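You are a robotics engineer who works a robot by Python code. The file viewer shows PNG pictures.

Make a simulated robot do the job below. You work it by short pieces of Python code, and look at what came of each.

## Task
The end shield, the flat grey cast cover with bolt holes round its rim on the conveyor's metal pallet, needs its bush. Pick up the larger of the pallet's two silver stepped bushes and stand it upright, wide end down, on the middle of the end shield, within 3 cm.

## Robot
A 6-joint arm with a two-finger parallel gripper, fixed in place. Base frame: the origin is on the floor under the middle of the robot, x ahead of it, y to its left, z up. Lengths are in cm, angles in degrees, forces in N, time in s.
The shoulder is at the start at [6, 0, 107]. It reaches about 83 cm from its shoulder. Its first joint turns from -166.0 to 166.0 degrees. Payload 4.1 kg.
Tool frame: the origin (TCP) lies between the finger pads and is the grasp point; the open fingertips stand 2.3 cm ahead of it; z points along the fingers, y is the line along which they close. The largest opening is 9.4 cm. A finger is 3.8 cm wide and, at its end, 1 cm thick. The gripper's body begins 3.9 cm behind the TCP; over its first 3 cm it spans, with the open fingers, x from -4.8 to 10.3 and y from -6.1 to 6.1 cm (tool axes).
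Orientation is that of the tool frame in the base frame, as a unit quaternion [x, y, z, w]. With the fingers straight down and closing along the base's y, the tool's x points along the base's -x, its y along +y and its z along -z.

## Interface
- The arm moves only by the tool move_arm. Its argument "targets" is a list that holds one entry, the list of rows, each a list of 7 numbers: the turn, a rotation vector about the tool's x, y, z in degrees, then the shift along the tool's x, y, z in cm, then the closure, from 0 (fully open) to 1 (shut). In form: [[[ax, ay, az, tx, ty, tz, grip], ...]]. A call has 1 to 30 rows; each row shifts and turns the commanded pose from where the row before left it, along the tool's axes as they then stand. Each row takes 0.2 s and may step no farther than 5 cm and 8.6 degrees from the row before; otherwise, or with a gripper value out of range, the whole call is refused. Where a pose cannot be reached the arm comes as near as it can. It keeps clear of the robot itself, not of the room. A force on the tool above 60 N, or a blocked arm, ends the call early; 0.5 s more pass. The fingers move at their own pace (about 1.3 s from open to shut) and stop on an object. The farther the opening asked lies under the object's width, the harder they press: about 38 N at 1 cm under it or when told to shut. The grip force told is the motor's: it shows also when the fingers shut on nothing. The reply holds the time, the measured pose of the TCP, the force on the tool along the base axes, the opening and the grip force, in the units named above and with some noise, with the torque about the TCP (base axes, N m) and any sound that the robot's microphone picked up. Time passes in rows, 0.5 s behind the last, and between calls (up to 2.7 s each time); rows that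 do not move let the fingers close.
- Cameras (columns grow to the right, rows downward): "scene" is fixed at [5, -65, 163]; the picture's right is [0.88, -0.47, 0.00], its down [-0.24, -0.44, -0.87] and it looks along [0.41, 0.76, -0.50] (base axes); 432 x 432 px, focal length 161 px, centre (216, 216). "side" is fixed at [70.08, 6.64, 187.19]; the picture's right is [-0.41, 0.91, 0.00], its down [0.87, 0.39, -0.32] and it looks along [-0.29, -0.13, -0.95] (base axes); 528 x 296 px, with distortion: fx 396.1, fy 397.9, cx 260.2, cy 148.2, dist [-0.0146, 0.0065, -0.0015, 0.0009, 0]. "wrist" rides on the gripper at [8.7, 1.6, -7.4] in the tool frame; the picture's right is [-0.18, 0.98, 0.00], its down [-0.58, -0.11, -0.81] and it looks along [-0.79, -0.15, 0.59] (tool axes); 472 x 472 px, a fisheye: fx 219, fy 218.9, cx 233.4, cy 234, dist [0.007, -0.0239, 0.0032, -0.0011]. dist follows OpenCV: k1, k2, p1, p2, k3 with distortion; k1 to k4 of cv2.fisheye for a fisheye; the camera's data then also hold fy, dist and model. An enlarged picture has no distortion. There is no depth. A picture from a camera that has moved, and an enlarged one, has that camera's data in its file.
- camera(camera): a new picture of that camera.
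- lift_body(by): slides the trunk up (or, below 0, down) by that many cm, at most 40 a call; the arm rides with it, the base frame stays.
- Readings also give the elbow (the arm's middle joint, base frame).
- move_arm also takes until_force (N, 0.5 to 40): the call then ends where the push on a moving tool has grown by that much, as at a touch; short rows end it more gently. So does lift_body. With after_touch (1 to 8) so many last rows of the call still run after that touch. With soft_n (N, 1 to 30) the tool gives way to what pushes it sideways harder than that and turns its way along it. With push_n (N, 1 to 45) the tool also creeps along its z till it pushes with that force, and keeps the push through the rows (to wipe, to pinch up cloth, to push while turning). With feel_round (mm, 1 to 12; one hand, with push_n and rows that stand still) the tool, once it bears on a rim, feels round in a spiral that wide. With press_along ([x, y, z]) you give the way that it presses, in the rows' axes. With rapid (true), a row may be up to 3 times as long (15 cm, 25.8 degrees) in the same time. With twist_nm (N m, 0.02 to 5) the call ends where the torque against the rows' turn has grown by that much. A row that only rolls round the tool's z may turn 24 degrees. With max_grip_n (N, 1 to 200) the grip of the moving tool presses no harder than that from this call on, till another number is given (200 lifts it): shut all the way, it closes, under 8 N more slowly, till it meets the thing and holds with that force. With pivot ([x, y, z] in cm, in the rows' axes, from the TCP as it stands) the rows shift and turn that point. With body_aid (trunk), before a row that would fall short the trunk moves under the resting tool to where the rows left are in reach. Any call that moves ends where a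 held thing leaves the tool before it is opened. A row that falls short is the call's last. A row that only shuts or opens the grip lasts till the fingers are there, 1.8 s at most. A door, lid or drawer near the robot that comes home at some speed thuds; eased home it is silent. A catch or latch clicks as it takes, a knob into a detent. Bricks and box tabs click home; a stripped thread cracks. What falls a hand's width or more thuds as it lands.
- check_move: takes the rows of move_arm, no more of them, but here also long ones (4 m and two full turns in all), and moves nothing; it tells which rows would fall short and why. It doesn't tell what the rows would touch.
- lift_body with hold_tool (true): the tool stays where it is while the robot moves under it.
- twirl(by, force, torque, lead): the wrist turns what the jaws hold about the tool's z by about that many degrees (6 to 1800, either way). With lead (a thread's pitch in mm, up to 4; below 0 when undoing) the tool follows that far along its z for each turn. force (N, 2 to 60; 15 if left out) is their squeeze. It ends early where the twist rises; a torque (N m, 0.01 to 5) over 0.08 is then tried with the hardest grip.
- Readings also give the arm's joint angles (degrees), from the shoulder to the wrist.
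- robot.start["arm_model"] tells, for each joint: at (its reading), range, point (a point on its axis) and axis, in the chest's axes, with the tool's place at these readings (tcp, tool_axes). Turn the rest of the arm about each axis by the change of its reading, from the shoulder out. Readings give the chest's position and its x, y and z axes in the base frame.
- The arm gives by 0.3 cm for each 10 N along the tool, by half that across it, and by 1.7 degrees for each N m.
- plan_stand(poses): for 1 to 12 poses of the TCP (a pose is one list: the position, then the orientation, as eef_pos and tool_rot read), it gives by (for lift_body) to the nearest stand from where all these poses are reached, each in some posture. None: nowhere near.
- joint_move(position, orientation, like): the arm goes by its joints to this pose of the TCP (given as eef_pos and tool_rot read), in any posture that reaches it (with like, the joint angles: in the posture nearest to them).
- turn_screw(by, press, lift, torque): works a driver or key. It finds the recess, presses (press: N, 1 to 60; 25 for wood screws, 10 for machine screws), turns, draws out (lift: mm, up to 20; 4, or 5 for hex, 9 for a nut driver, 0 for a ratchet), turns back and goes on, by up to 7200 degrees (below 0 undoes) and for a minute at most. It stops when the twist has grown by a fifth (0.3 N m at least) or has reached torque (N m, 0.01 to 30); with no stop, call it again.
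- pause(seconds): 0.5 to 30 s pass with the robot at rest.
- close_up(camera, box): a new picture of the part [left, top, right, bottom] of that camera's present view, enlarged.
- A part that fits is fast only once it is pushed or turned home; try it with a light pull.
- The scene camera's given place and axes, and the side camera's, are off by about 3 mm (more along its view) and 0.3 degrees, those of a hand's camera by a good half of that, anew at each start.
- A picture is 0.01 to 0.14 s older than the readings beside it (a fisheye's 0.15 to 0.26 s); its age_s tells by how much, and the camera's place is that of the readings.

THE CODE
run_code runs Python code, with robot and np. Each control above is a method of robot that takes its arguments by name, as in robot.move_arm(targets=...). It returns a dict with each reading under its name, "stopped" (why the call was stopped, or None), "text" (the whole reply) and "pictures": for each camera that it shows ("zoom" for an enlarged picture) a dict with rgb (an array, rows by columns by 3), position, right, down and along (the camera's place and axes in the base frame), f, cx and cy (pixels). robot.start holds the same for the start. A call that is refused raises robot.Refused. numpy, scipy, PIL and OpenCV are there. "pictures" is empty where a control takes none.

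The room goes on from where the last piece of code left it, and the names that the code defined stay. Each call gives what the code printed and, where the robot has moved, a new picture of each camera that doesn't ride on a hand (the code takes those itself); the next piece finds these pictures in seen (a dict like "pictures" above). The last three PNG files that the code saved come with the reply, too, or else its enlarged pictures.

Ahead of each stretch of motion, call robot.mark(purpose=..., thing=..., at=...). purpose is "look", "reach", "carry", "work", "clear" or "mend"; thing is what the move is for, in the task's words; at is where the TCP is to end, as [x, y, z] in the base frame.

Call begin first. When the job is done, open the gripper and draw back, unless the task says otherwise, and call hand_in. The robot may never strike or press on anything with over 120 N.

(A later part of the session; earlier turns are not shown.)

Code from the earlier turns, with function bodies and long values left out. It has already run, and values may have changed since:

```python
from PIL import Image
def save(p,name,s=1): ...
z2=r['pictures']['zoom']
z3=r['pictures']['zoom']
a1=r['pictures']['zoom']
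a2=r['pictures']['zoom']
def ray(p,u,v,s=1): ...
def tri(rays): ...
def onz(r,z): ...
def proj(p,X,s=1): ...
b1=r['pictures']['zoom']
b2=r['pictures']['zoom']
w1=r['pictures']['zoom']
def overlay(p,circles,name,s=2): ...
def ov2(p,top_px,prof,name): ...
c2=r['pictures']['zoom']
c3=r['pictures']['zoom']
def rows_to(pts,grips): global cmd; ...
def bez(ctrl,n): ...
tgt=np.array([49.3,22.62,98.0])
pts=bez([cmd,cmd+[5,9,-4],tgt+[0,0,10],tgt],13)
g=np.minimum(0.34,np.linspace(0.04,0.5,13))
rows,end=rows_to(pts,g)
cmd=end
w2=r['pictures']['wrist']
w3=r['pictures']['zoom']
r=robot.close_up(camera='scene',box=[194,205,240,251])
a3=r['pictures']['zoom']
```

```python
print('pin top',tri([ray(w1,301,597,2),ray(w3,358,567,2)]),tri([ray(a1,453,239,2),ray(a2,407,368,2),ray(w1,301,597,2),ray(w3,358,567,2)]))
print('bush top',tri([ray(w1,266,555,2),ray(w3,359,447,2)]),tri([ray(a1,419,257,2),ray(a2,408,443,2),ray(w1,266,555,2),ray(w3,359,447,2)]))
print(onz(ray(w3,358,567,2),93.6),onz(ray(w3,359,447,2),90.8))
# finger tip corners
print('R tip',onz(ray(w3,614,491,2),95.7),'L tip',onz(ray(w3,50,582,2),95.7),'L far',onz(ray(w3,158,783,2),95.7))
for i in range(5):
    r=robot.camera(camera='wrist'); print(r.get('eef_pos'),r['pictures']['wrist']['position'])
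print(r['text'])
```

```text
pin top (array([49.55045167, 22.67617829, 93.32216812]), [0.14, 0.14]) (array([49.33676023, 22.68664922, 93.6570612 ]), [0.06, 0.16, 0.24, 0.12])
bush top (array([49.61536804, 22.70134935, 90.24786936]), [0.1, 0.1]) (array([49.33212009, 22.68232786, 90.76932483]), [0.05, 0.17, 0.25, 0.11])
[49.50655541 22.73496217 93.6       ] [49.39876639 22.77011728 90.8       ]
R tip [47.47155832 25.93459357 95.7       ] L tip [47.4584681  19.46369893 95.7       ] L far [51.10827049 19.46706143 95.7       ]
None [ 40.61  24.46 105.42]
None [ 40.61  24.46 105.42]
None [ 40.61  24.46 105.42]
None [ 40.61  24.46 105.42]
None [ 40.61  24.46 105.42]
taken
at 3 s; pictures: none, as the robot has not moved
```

```python
tgt=np.array([49.38,22.66,90.35])
pts=bez([cmd,tgt],7)
rows,end=rows_to(pts,np.linspace(0.35,0.44,7))
robot.mark(purpose='reach',thing='the larger silver stepped bush',at=tgt.tolist())
r=robot.move_arm(targets=[rows]); cmd=end
print(r['text'])
if r['stopped'] is None and np.linalg.norm(r['ft_force'])<4:
    r=robot.move_arm(targets=[[[0,0,0,0,0,0,1.0]]])
    print(r['text'])
r=robot.close_up(camera='wrist',box=[150,130,330,290]); w4=r['pictures']['zoom']; save(w4,'z2.png',2)
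r=robot.close_up(camera='scene',box=[194,205,240,251]); a4=r['pictures']['zoom']; save(a4,'z3.png',2)
```

```text
t: 5.2
eef_pos: [49.4, 22.84, 90.24]
tool_rot: [0.001, 1.0, -0.001, -0.002]
ft_force: [-0.6, 0.0, 0.0]
moment: [0.02, 0.01, -0.02]
finger_gap: 5.7
grasp_force: 0.0
joint angles: [-27.6, 39.0, 0.0, 95.4, 0.2, 45.7, 27.6]
elbow: [25.95, 10.68, 128.78]
joints allow a turn about the tool's z of: [140.0, -200.0]
trunk travel left (down, up): [-50.0, 9.0]
chest position: [-0.05, -0.05, 106.98]
chest axes: [[1.0, 0.0, 0.0], [0.0, 1.0, -0.0001], [0.0, 0.0001, 1.0]]
t: 6.0
eef_pos: [49.39, 22.87, 90.24]
tool_rot: [0.001, 1.0, -0.001, -0.002]
ft_force: [1.1, -0.4, 0.5]
mean force: [-0.25, -0.05, 0.46]
moment: [-0.04, 0.03, -0.01]
finger_gap: 3.49
grasp_force: 37.7
joint angles: [-27.7, 39.1, 0.0, 95.4, 0.1, 45.7, 27.8]
elbow: [25.95, 10.68, 128.78]
joints allow a turn about the tool's z of: [140.0, -200.0]
trunk travel left (down, up): [-50.0, 9.0]
chest position: [-0.05, -0.05, 106.98]
chest axes: [[1.0, 0.0, 0.0], [0.0, 1.0, -0.0001], [0.0, 0.0001, 1.0]]
at 6 s; pictures: scene, side, z2.png, z3.png
```

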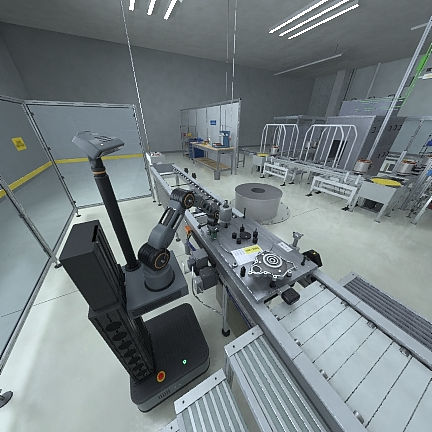

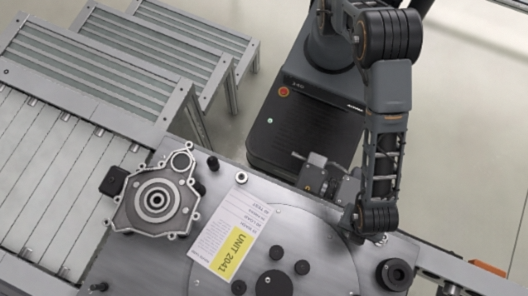

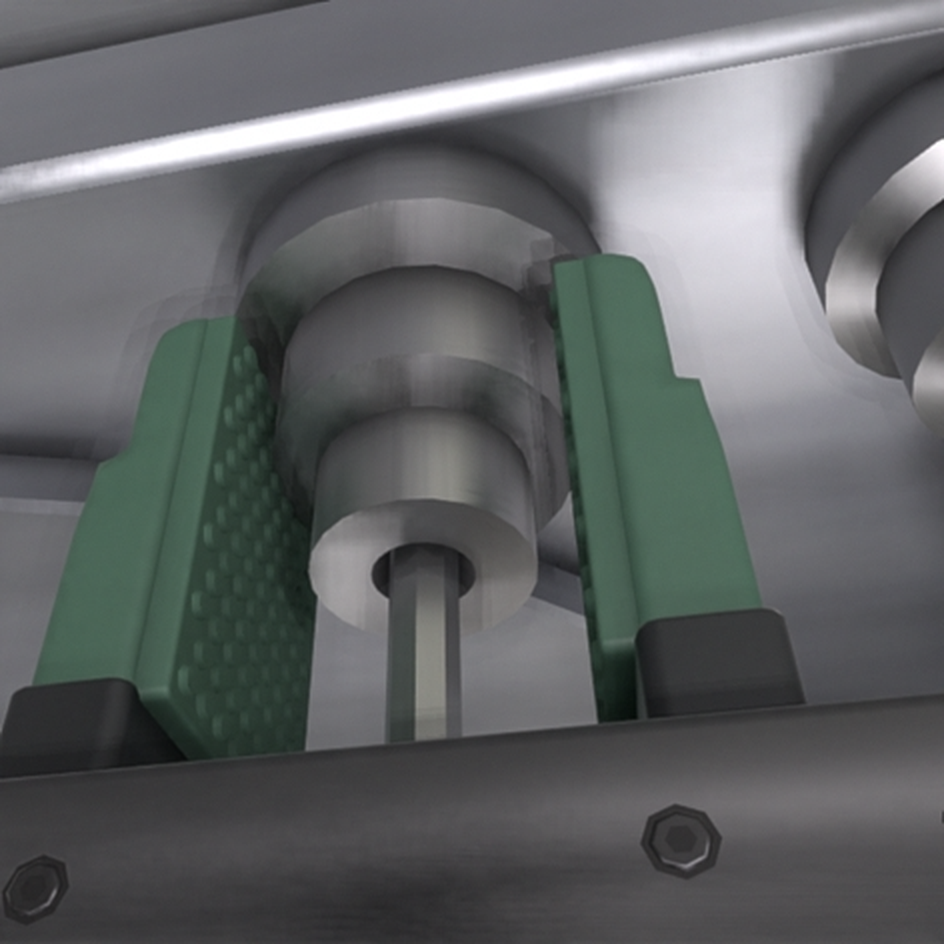

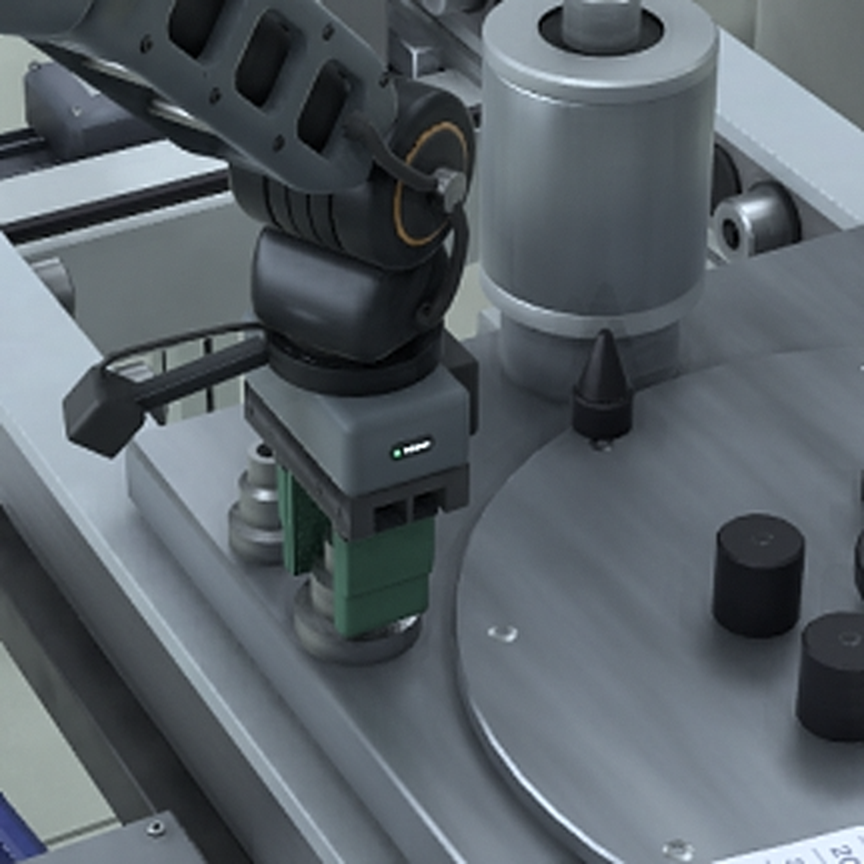

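```python
tgt=cmd+[0,0,9.0]
rows,end=rows_to([cmd+[0,0,h] for h in (0.5,1.5,3,4.5,6,7.5,9)],[1.0]*7)
robot.mark(purpose='carry',thing='the larger silver stepped bush',at=[63.5,-22.35,103.0])
r=robot.move_arm(targets=[rows],until_force=15)
print(r['text'])
if r['stopped'] is None and 3.2<r['finger_gap']<3.8:
    cmd=end
    tgt=np.array([63.5,-22.35,103.0])
    pts=bez([cmd,cmd+[0,0,7],cmd+[3,-10,8],tgt+[-3,10,5],tgt+[0,0,5],tgt],19)
    rows,end=rows_to(pts,[1.0]*19)
    print(np.round(pts,1)); print(np.round(np.linalg.norm(np.array(rows)[:,3:6],axis=1),1))
    r=robot.move_arm(targets=[rows]); cmd=end
    print(r['text'])
r=robot.close_up(camera='wrist',box=[130,90,350,310]); w5=r['pictures']['zoom']; save(w5,'z1.png',2)
r=robot.close_up(camera='scene',box=[246,230,300,284]); a5=r['pictures']['zoom']; save(a5,'z2.png',2)
r=robot.close_up(camera='side',box=[115,160,200,240]); s5=r['pictures']['zoom']; save(s5,'z3.png',2)
```

```text
t: 10.2
eef_pos: [49.56, 22.7, 99.27]
tool_rot: [0.001, 1.0, -0.001, -0.002]
ft_force: [-0.6, 0.5, -3.8]
moment: [-0.02, 0.0, -0.01]
finger_gap: 3.52
grasp_force: 37.6
joint angles: [-27.6, 29.9, 0.0, 92.8, 0.1, 57.4, 27.6]
elbow: [22.75, 8.65, 132.32]
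joints allow a turn about the tool's z of: [140.0, -200.0]
trunk travel left (down, up): [-50.0, 9.0]
chest position: [-0.03, -0.04, 106.98]
chest axes: [[1.0, 0.0, -0.0002], [0.0, 1.0, -0.0002], [0.0002, 0.0002, 1.0]]
[[ 49.4  22.6 100.2]
 [ 49.5  22.2 101.5]
 [ 49.9  21.  102.9]
 [ 50.5  19.  104.1]
 [ 51.3  16.4 105.1]
 [ 52.3  13.4 105.8]
 [ 53.3  10.  106.3]
 [ 54.5   6.4 106.7]
 [ 55.6   2.7 107. ]
 [ 56.8  -1.1 107.2]
 [ 58.   -4.8 107.2]
 [ 59.2  -8.4 107.2]
 [ 60.2 -11.8 107.1]
 [ 61.2 -14.9 106.9]
 [ 62.  -17.6 106.4]
 [ 62.7 -19.8 105.8]
 [ 63.2 -21.5 104.9]
 [ 63.5 -22.2 103.8]
 [ 63.5 -22.4 103. ]]
[0.8 1.4 1.9 2.4 2.9 3.2 3.6 3.8 3.9 4.  3.9 3.8 3.6 3.2 2.9 2.4 1.9 1.4
 0.8]
t: 14.4
eef_pos: [63.59, -22.42, 102.79]
tool_rot: [0.001, 1.0, -0.001, -0.002]
ft_force: [0.0, 0.4, -3.0]
moment: [0.03, -0.02, 0.0]
finger_gap: 3.52
grasp_force: 37.8
joint angles: [21.2, 56.3, 0.0, 41.0, -0.1, 82.8, -21.1]
elbow: [32.22, -10.12, 121.13]
joints allow a turn about the tool's z of: [190.0, -150.0]
trunk travel left (down, up): [-50.0, 9.0]
chest position: [-0.03, -0.07, 106.98]
chest axes: [[1.0, 0.0, -0.0002], [0.0, 1.0, 0.0001], [0.0002, -0.0001, 1.0]]
at 14 s; pictures: scene, side, z1.png, z2.png, z3.png
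```

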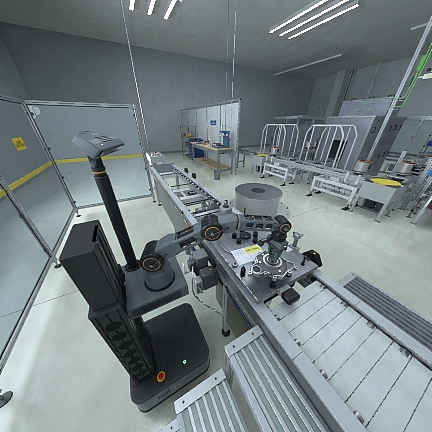

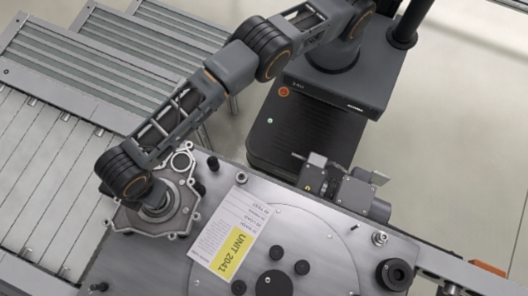

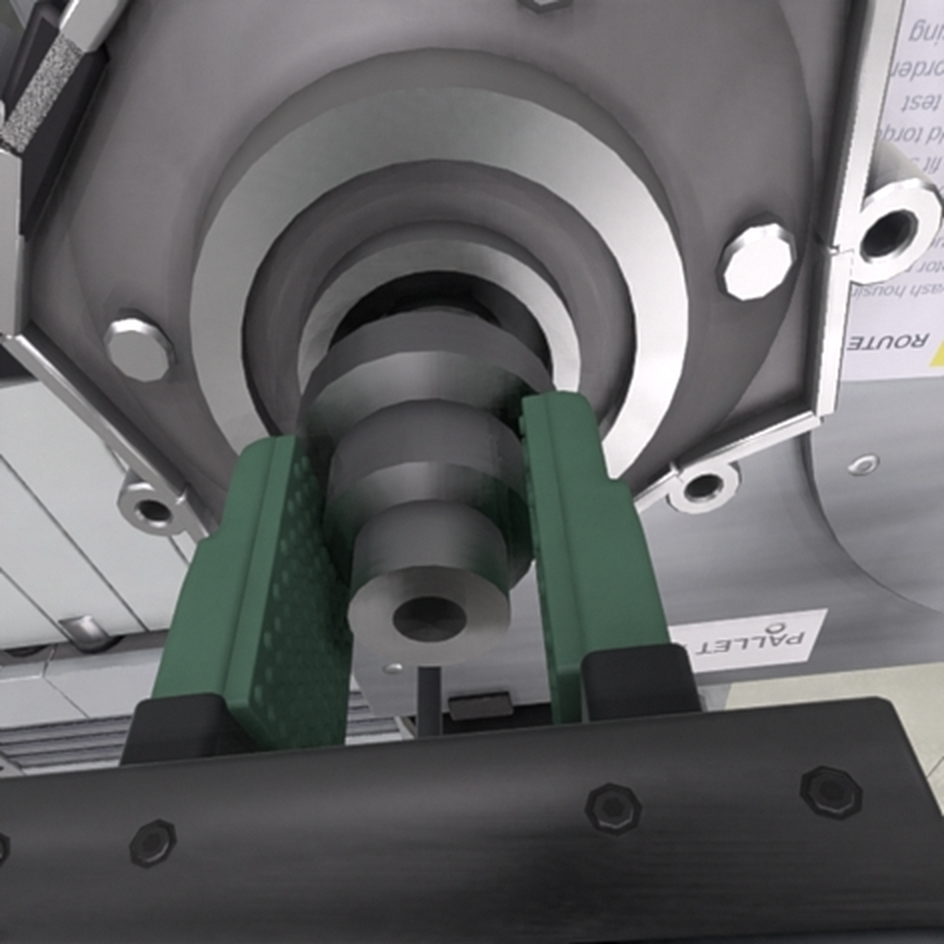

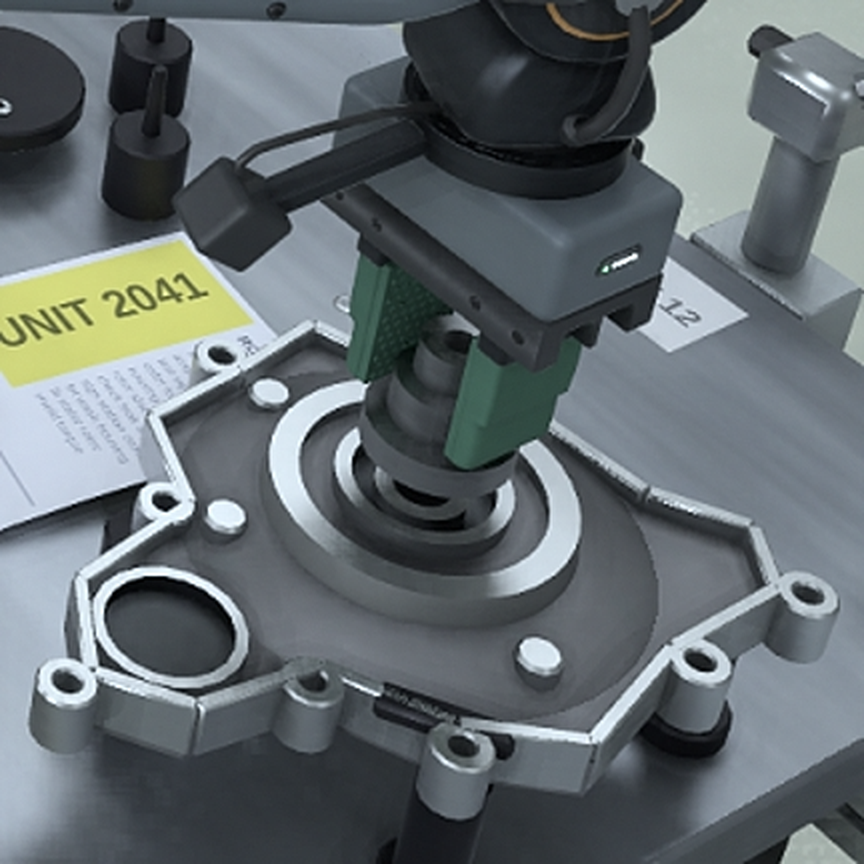

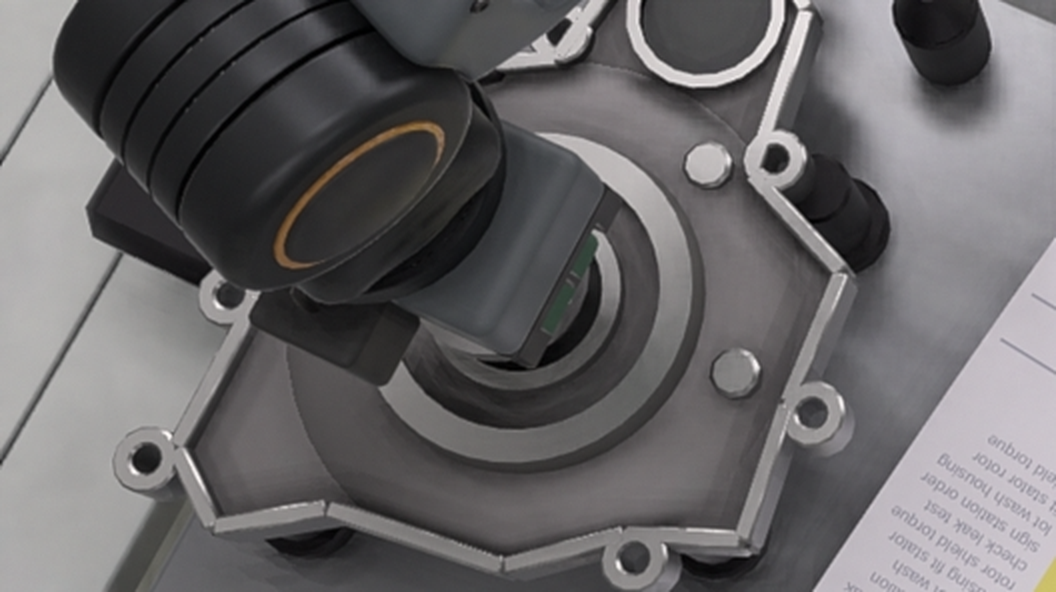

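```python
from scipy.optimize import least_squares
def fitc(p,px,z,rad=None):
    P=np.array([onz(ray(p,u,v,2),z)[:2] for u,v in px])
    f=(lambda x:np.linalg.norm(P-x[:2],axis=1)-x[2])
    s=least_squares(f,[*P.mean(0),2.5]); return np.round(s.x,2),np.round(s.fun,2)
# wrist: ring2 outer, ring3 outer/inner
print('ring2 out',fitc(w5,[(299,370),(312,310),(360,257),(435,236),(510,256),(562,305),(580,365)],96.95))
print('ring3 out',fitc(w5,[(190,320),(208,420),(215,225),(300,125),(440,86),(580,130),(665,225),(689,320),(665,425)],96.58))
print('ring3 in',fitc(w5,[(242,335),(260,410),(275,240),(350,178),(440,160),(540,185),(612,255),(636,335),(620,410)],96.58))
print('bush top',onz(ray(w5,429,619,2),102.79+0.5), 'at grasp',onz(ray(w4,423,571,2),90.24+0.5))
print('studs',tri([ray(w5,757,263,2),ray(b1,735,372,2),ray(b2,268,233,2)]),tri([ray(w5,136,350,2),ray(b1,369,183,2),ray(b2,540,494,2)]))
print(onz(ray(w5,757,263,2),95.6),onz(ray(w5,136,350,2),95.6))
c=onz(ray(b2,425,320,2),96.95); print(c)
overlay(a5,[(c,3.0,(255,0,0)),((c[0],c[1],98.9),2.6,(0,255,0)),((c[0],c[1],99.95),2.6,(255,255,0)),((c[0],c[1],103.3),1.3,(0,255,255))],'z2.png')
im=Image.open('z2.png').crop((310,290,560,570)); im.resize((im.width*3,im.height*3),Image.LANCZOS).save('z2.png')
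```

```text
ring2 out (array([ 63.43, -22.36,   2.9 ]), array([-0.01, -0.01,  0.02,  0.01, -0.03, -0.02,  0.02]))
ring3 out (array([ 63.74, -22.42,   5.22]), array([-0.05,  0.05, -0.06,  0.04,  0.05,  0.  , -0.03, -0.02,  0.02]))
ring3 in (array([ 63.56, -22.37,   4.1 ]), array([ 0.02, -0.03,  0.01,  0.01, -0.01, -0.01, -0.01,  0.01,  0.01]))
bush top [ 63.3549901  -22.49381052 103.29      ] at grasp [49.19053472 22.72276883 90.74      ]
studs (array([ 62.86656547, -15.56189615,  95.51285195]), [0.17, 0.08, 0.21]) (array([ 62.25725666, -28.94902171,  95.64112831]), [0.03, 0.1, 0.08])
[ 62.81767893 -15.76747275  95.6       ] [ 62.25253778 -28.95461536  95.6       ]
[ 63.43040191 -22.23282529  96.95      ]
at 14 s; pictures: z2.png
```

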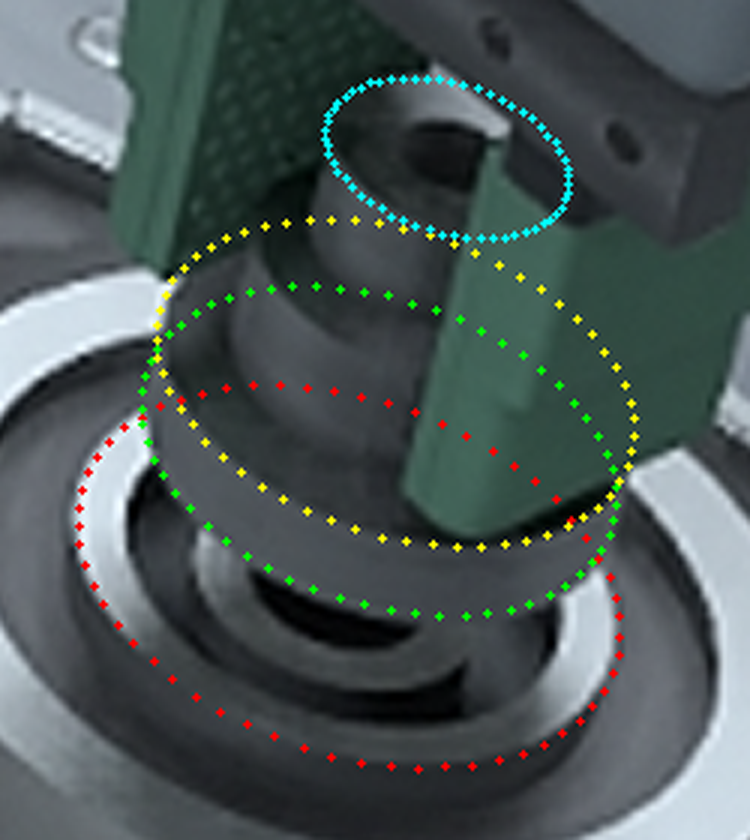

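```python
robot.mark(purpose='carry',thing='the larger silver stepped bush',at=[63.58,-22.27,100.8])
rows=[[0,0,0,-0.04,0.04,0.5,1.0],[0,0,0,-0.04,0.04,0.5,1.0],[0,0,0,0,0,0.4,1.0]]+[[0,0,0,0,0,0.15,1.0]]*9
r=robot.move_arm(targets=[rows],until_force=4)
print(r['text'])
r=robot.close_up(camera='wrist',box=[130,90,350,310]); w6=r['pictures']['zoom']; save(w6,'z1.png',2)
r=robot.close_up(camera='scene',box=[256,240,292,276]); a6=r['pictures']['zoom']; save(a6,'z2.png',2)
```

```text
t: 17.0
eef_pos: [63.66, -22.14, 100.73]
tool_rot: [0.001, 1.0, -0.001, -0.002]
ft_force: [-1.0, 0.0, -1.6]
moment: [-0.01, 0.02, 0.02]
finger_gap: 3.52
grasp_force: 38.0
joint angles: [21.1, 56.8, 0.0, 43.5, -0.1, 79.8, -21.0]
elbow: [32.24, -10.04, 121.16]
joints allow a turn about the tool's z of: [190.0, -150.0]
trunk travel left (down, up): [-50.0, 9.0]
chest position: [-0.03, -0.06, 106.98]
chest axes: [[1.0, 0.0, -0.0002], [0.0, 1.0, 0.0], [0.0002, 0.0, 1.0]]
stopped in row 10: the force on the tool changed by as much as was asked; the commanded pose now lies on the row's line, as far along as the tool got
at 17 s; pictures: scene, side, z1.png, z2.png
```

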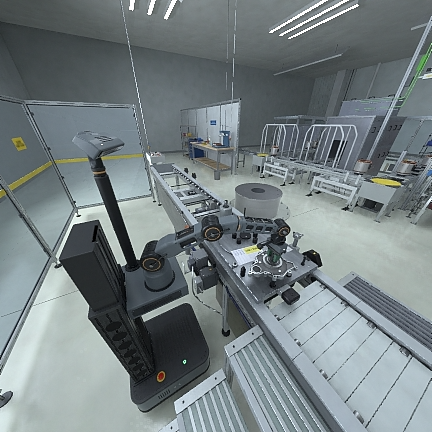

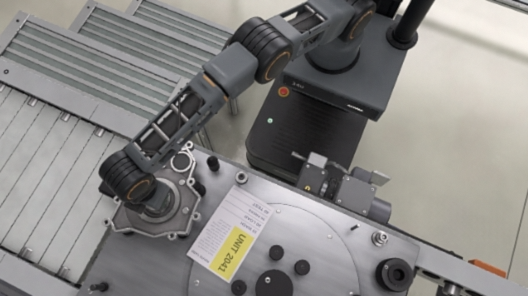

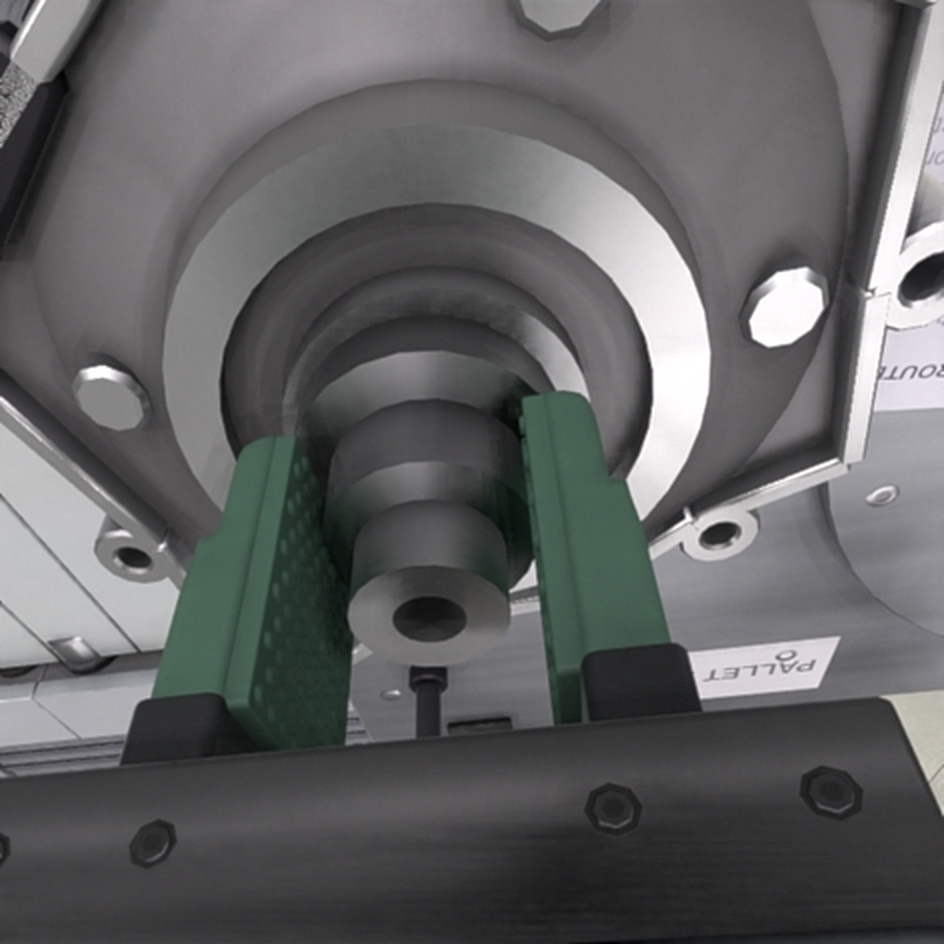

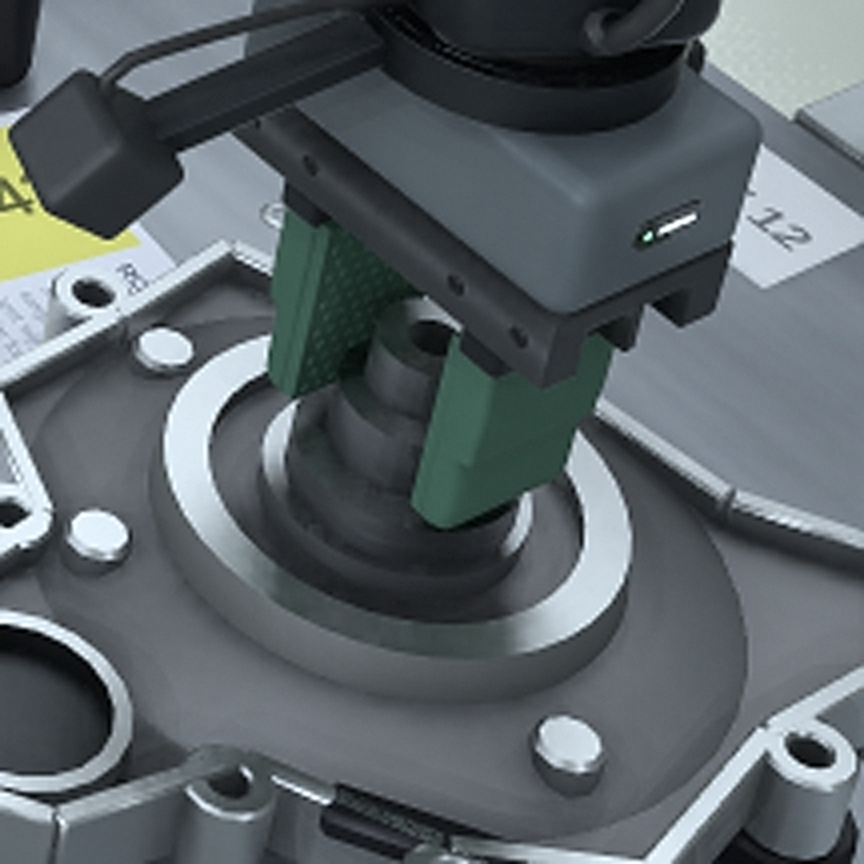

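```python
cmd=np.array([63.6,-22.2,100.8])
tgt=np.array([53.0,-15.0,115.0])
pts=bez([cmd,cmd+[0,0,9],cmd+[-1,0.7,12],tgt],10)
rows,end=rows_to(pts,[0.0]*10)
rows=[[0,0,0,0,0,0,0.35]]+rows
robot.mark(purpose='clear',thing='the larger silver stepped bush',at=tgt.tolist())
r=robot.move_arm(targets=[rows]); cmd=end
print(r['text'])
r=robot.close_up(camera='side',box=[115,160,200,240]); s7=r['pictures']['zoom']; save(s7,'z1.png',2)
r=robot.close_up(camera='scene',box=[246,240,300,294]); a7=r['pictures']['zoom']; save(a7,'z2.png',2)
r=robot.close_up(camera='side',box=[325,205,405,255]); s8=r['pictures']['zoom']; save(s8,'z3.png',2)
```

```text
t: 20.3
eef_pos: [53.02, -15.11, 115.15]
tool_rot: [0.001, 1.0, -0.001, -0.002]
ft_force: [-0.1, 0.0, -0.6]
moment: [0.0, 0.06, -0.02]
finger_gap: 9.38
grasp_force: 0.0
joint angles: [17.8, 23.2, 0.0, 75.4, -0.1, 81.6, -17.6]
elbow: [20.8, -4.84, 134.23]
joints allow a turn about the tool's z of: [190.0, -150.0]
trunk travel left (down, up): [-50.0, 9.0]
chest position: [-0.03, -0.06, 106.98]
chest axes: [[1.0, 0.0, -0.0002], [0.0, 1.0, 0.0], [0.0002, 0.0, 1.0]]
at 20 s; pictures: scene, side, z1.png, z2.png, z3.png
```

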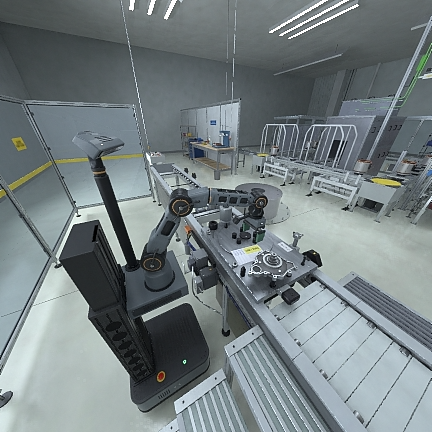

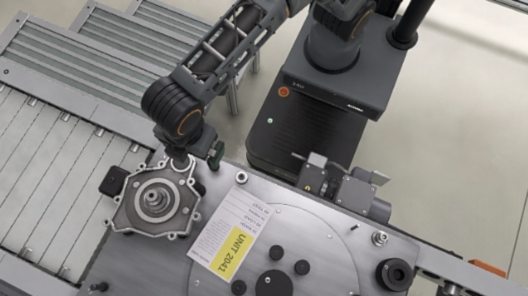

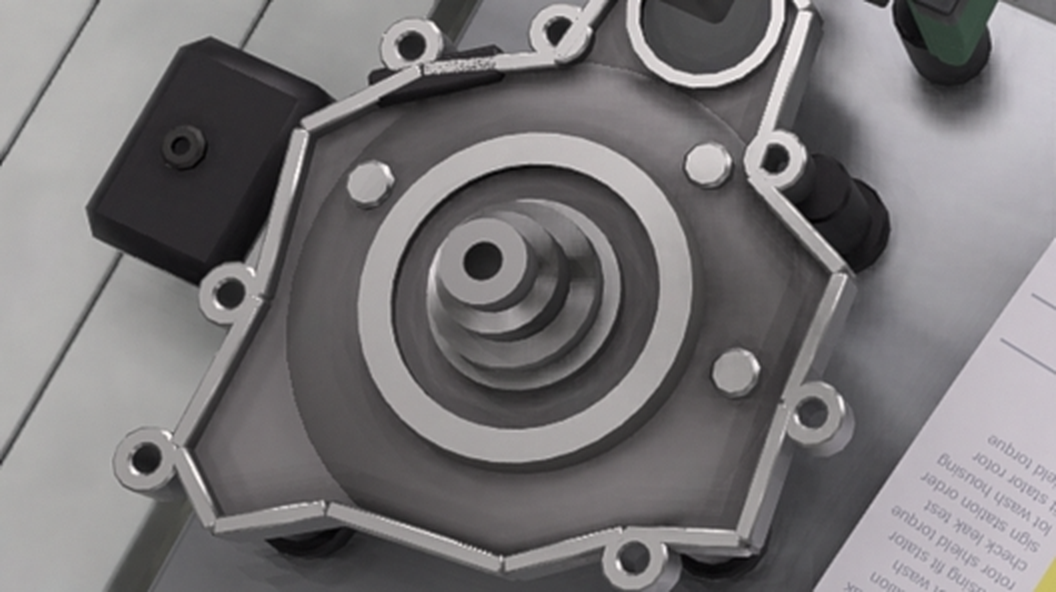

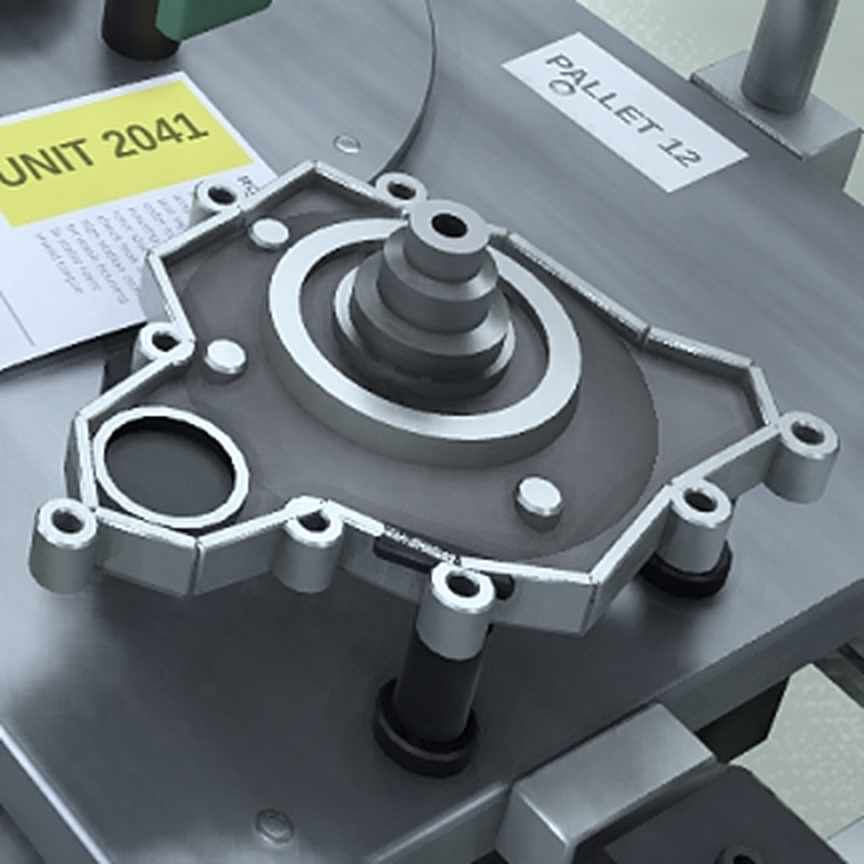

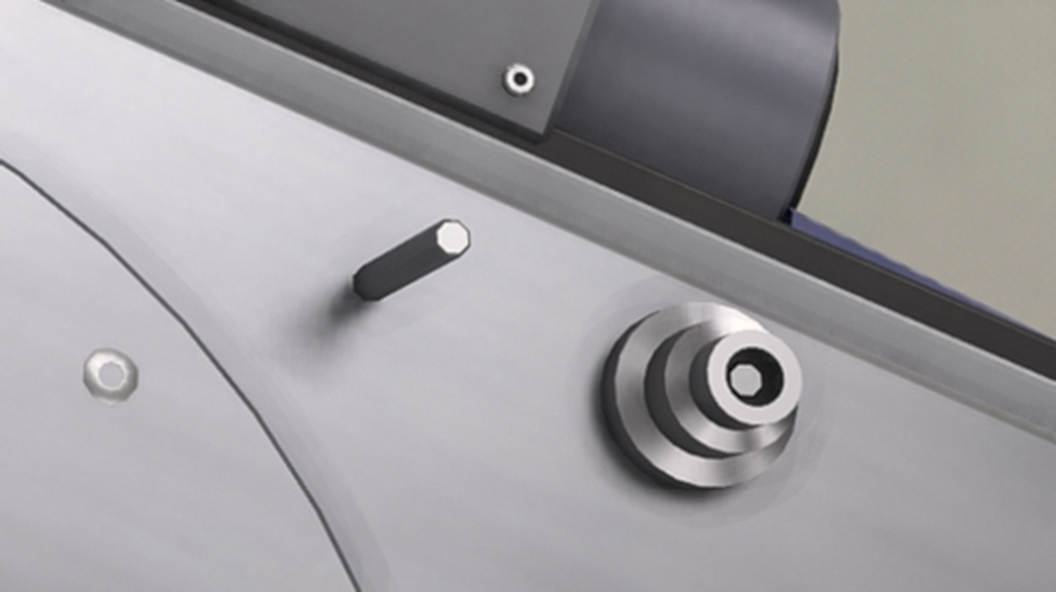

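```python
x,e=tri([ray(s7,482,260,2),ray(a7,449,225,2)]); print(x,e,'offset',x[:2]-np.array([63.505,-22.30]),'height',x[2]-96.95)
```

```text
[ 63.41955346 -22.42494129 101.52373625] [0.12, 0.12] offset [-0.08544654 -0.12494129] height 4.573736247139053
at 20 s; pictures: none, as the robot has not moved
```

Request:
hand_in()

```text
Handed in.
```

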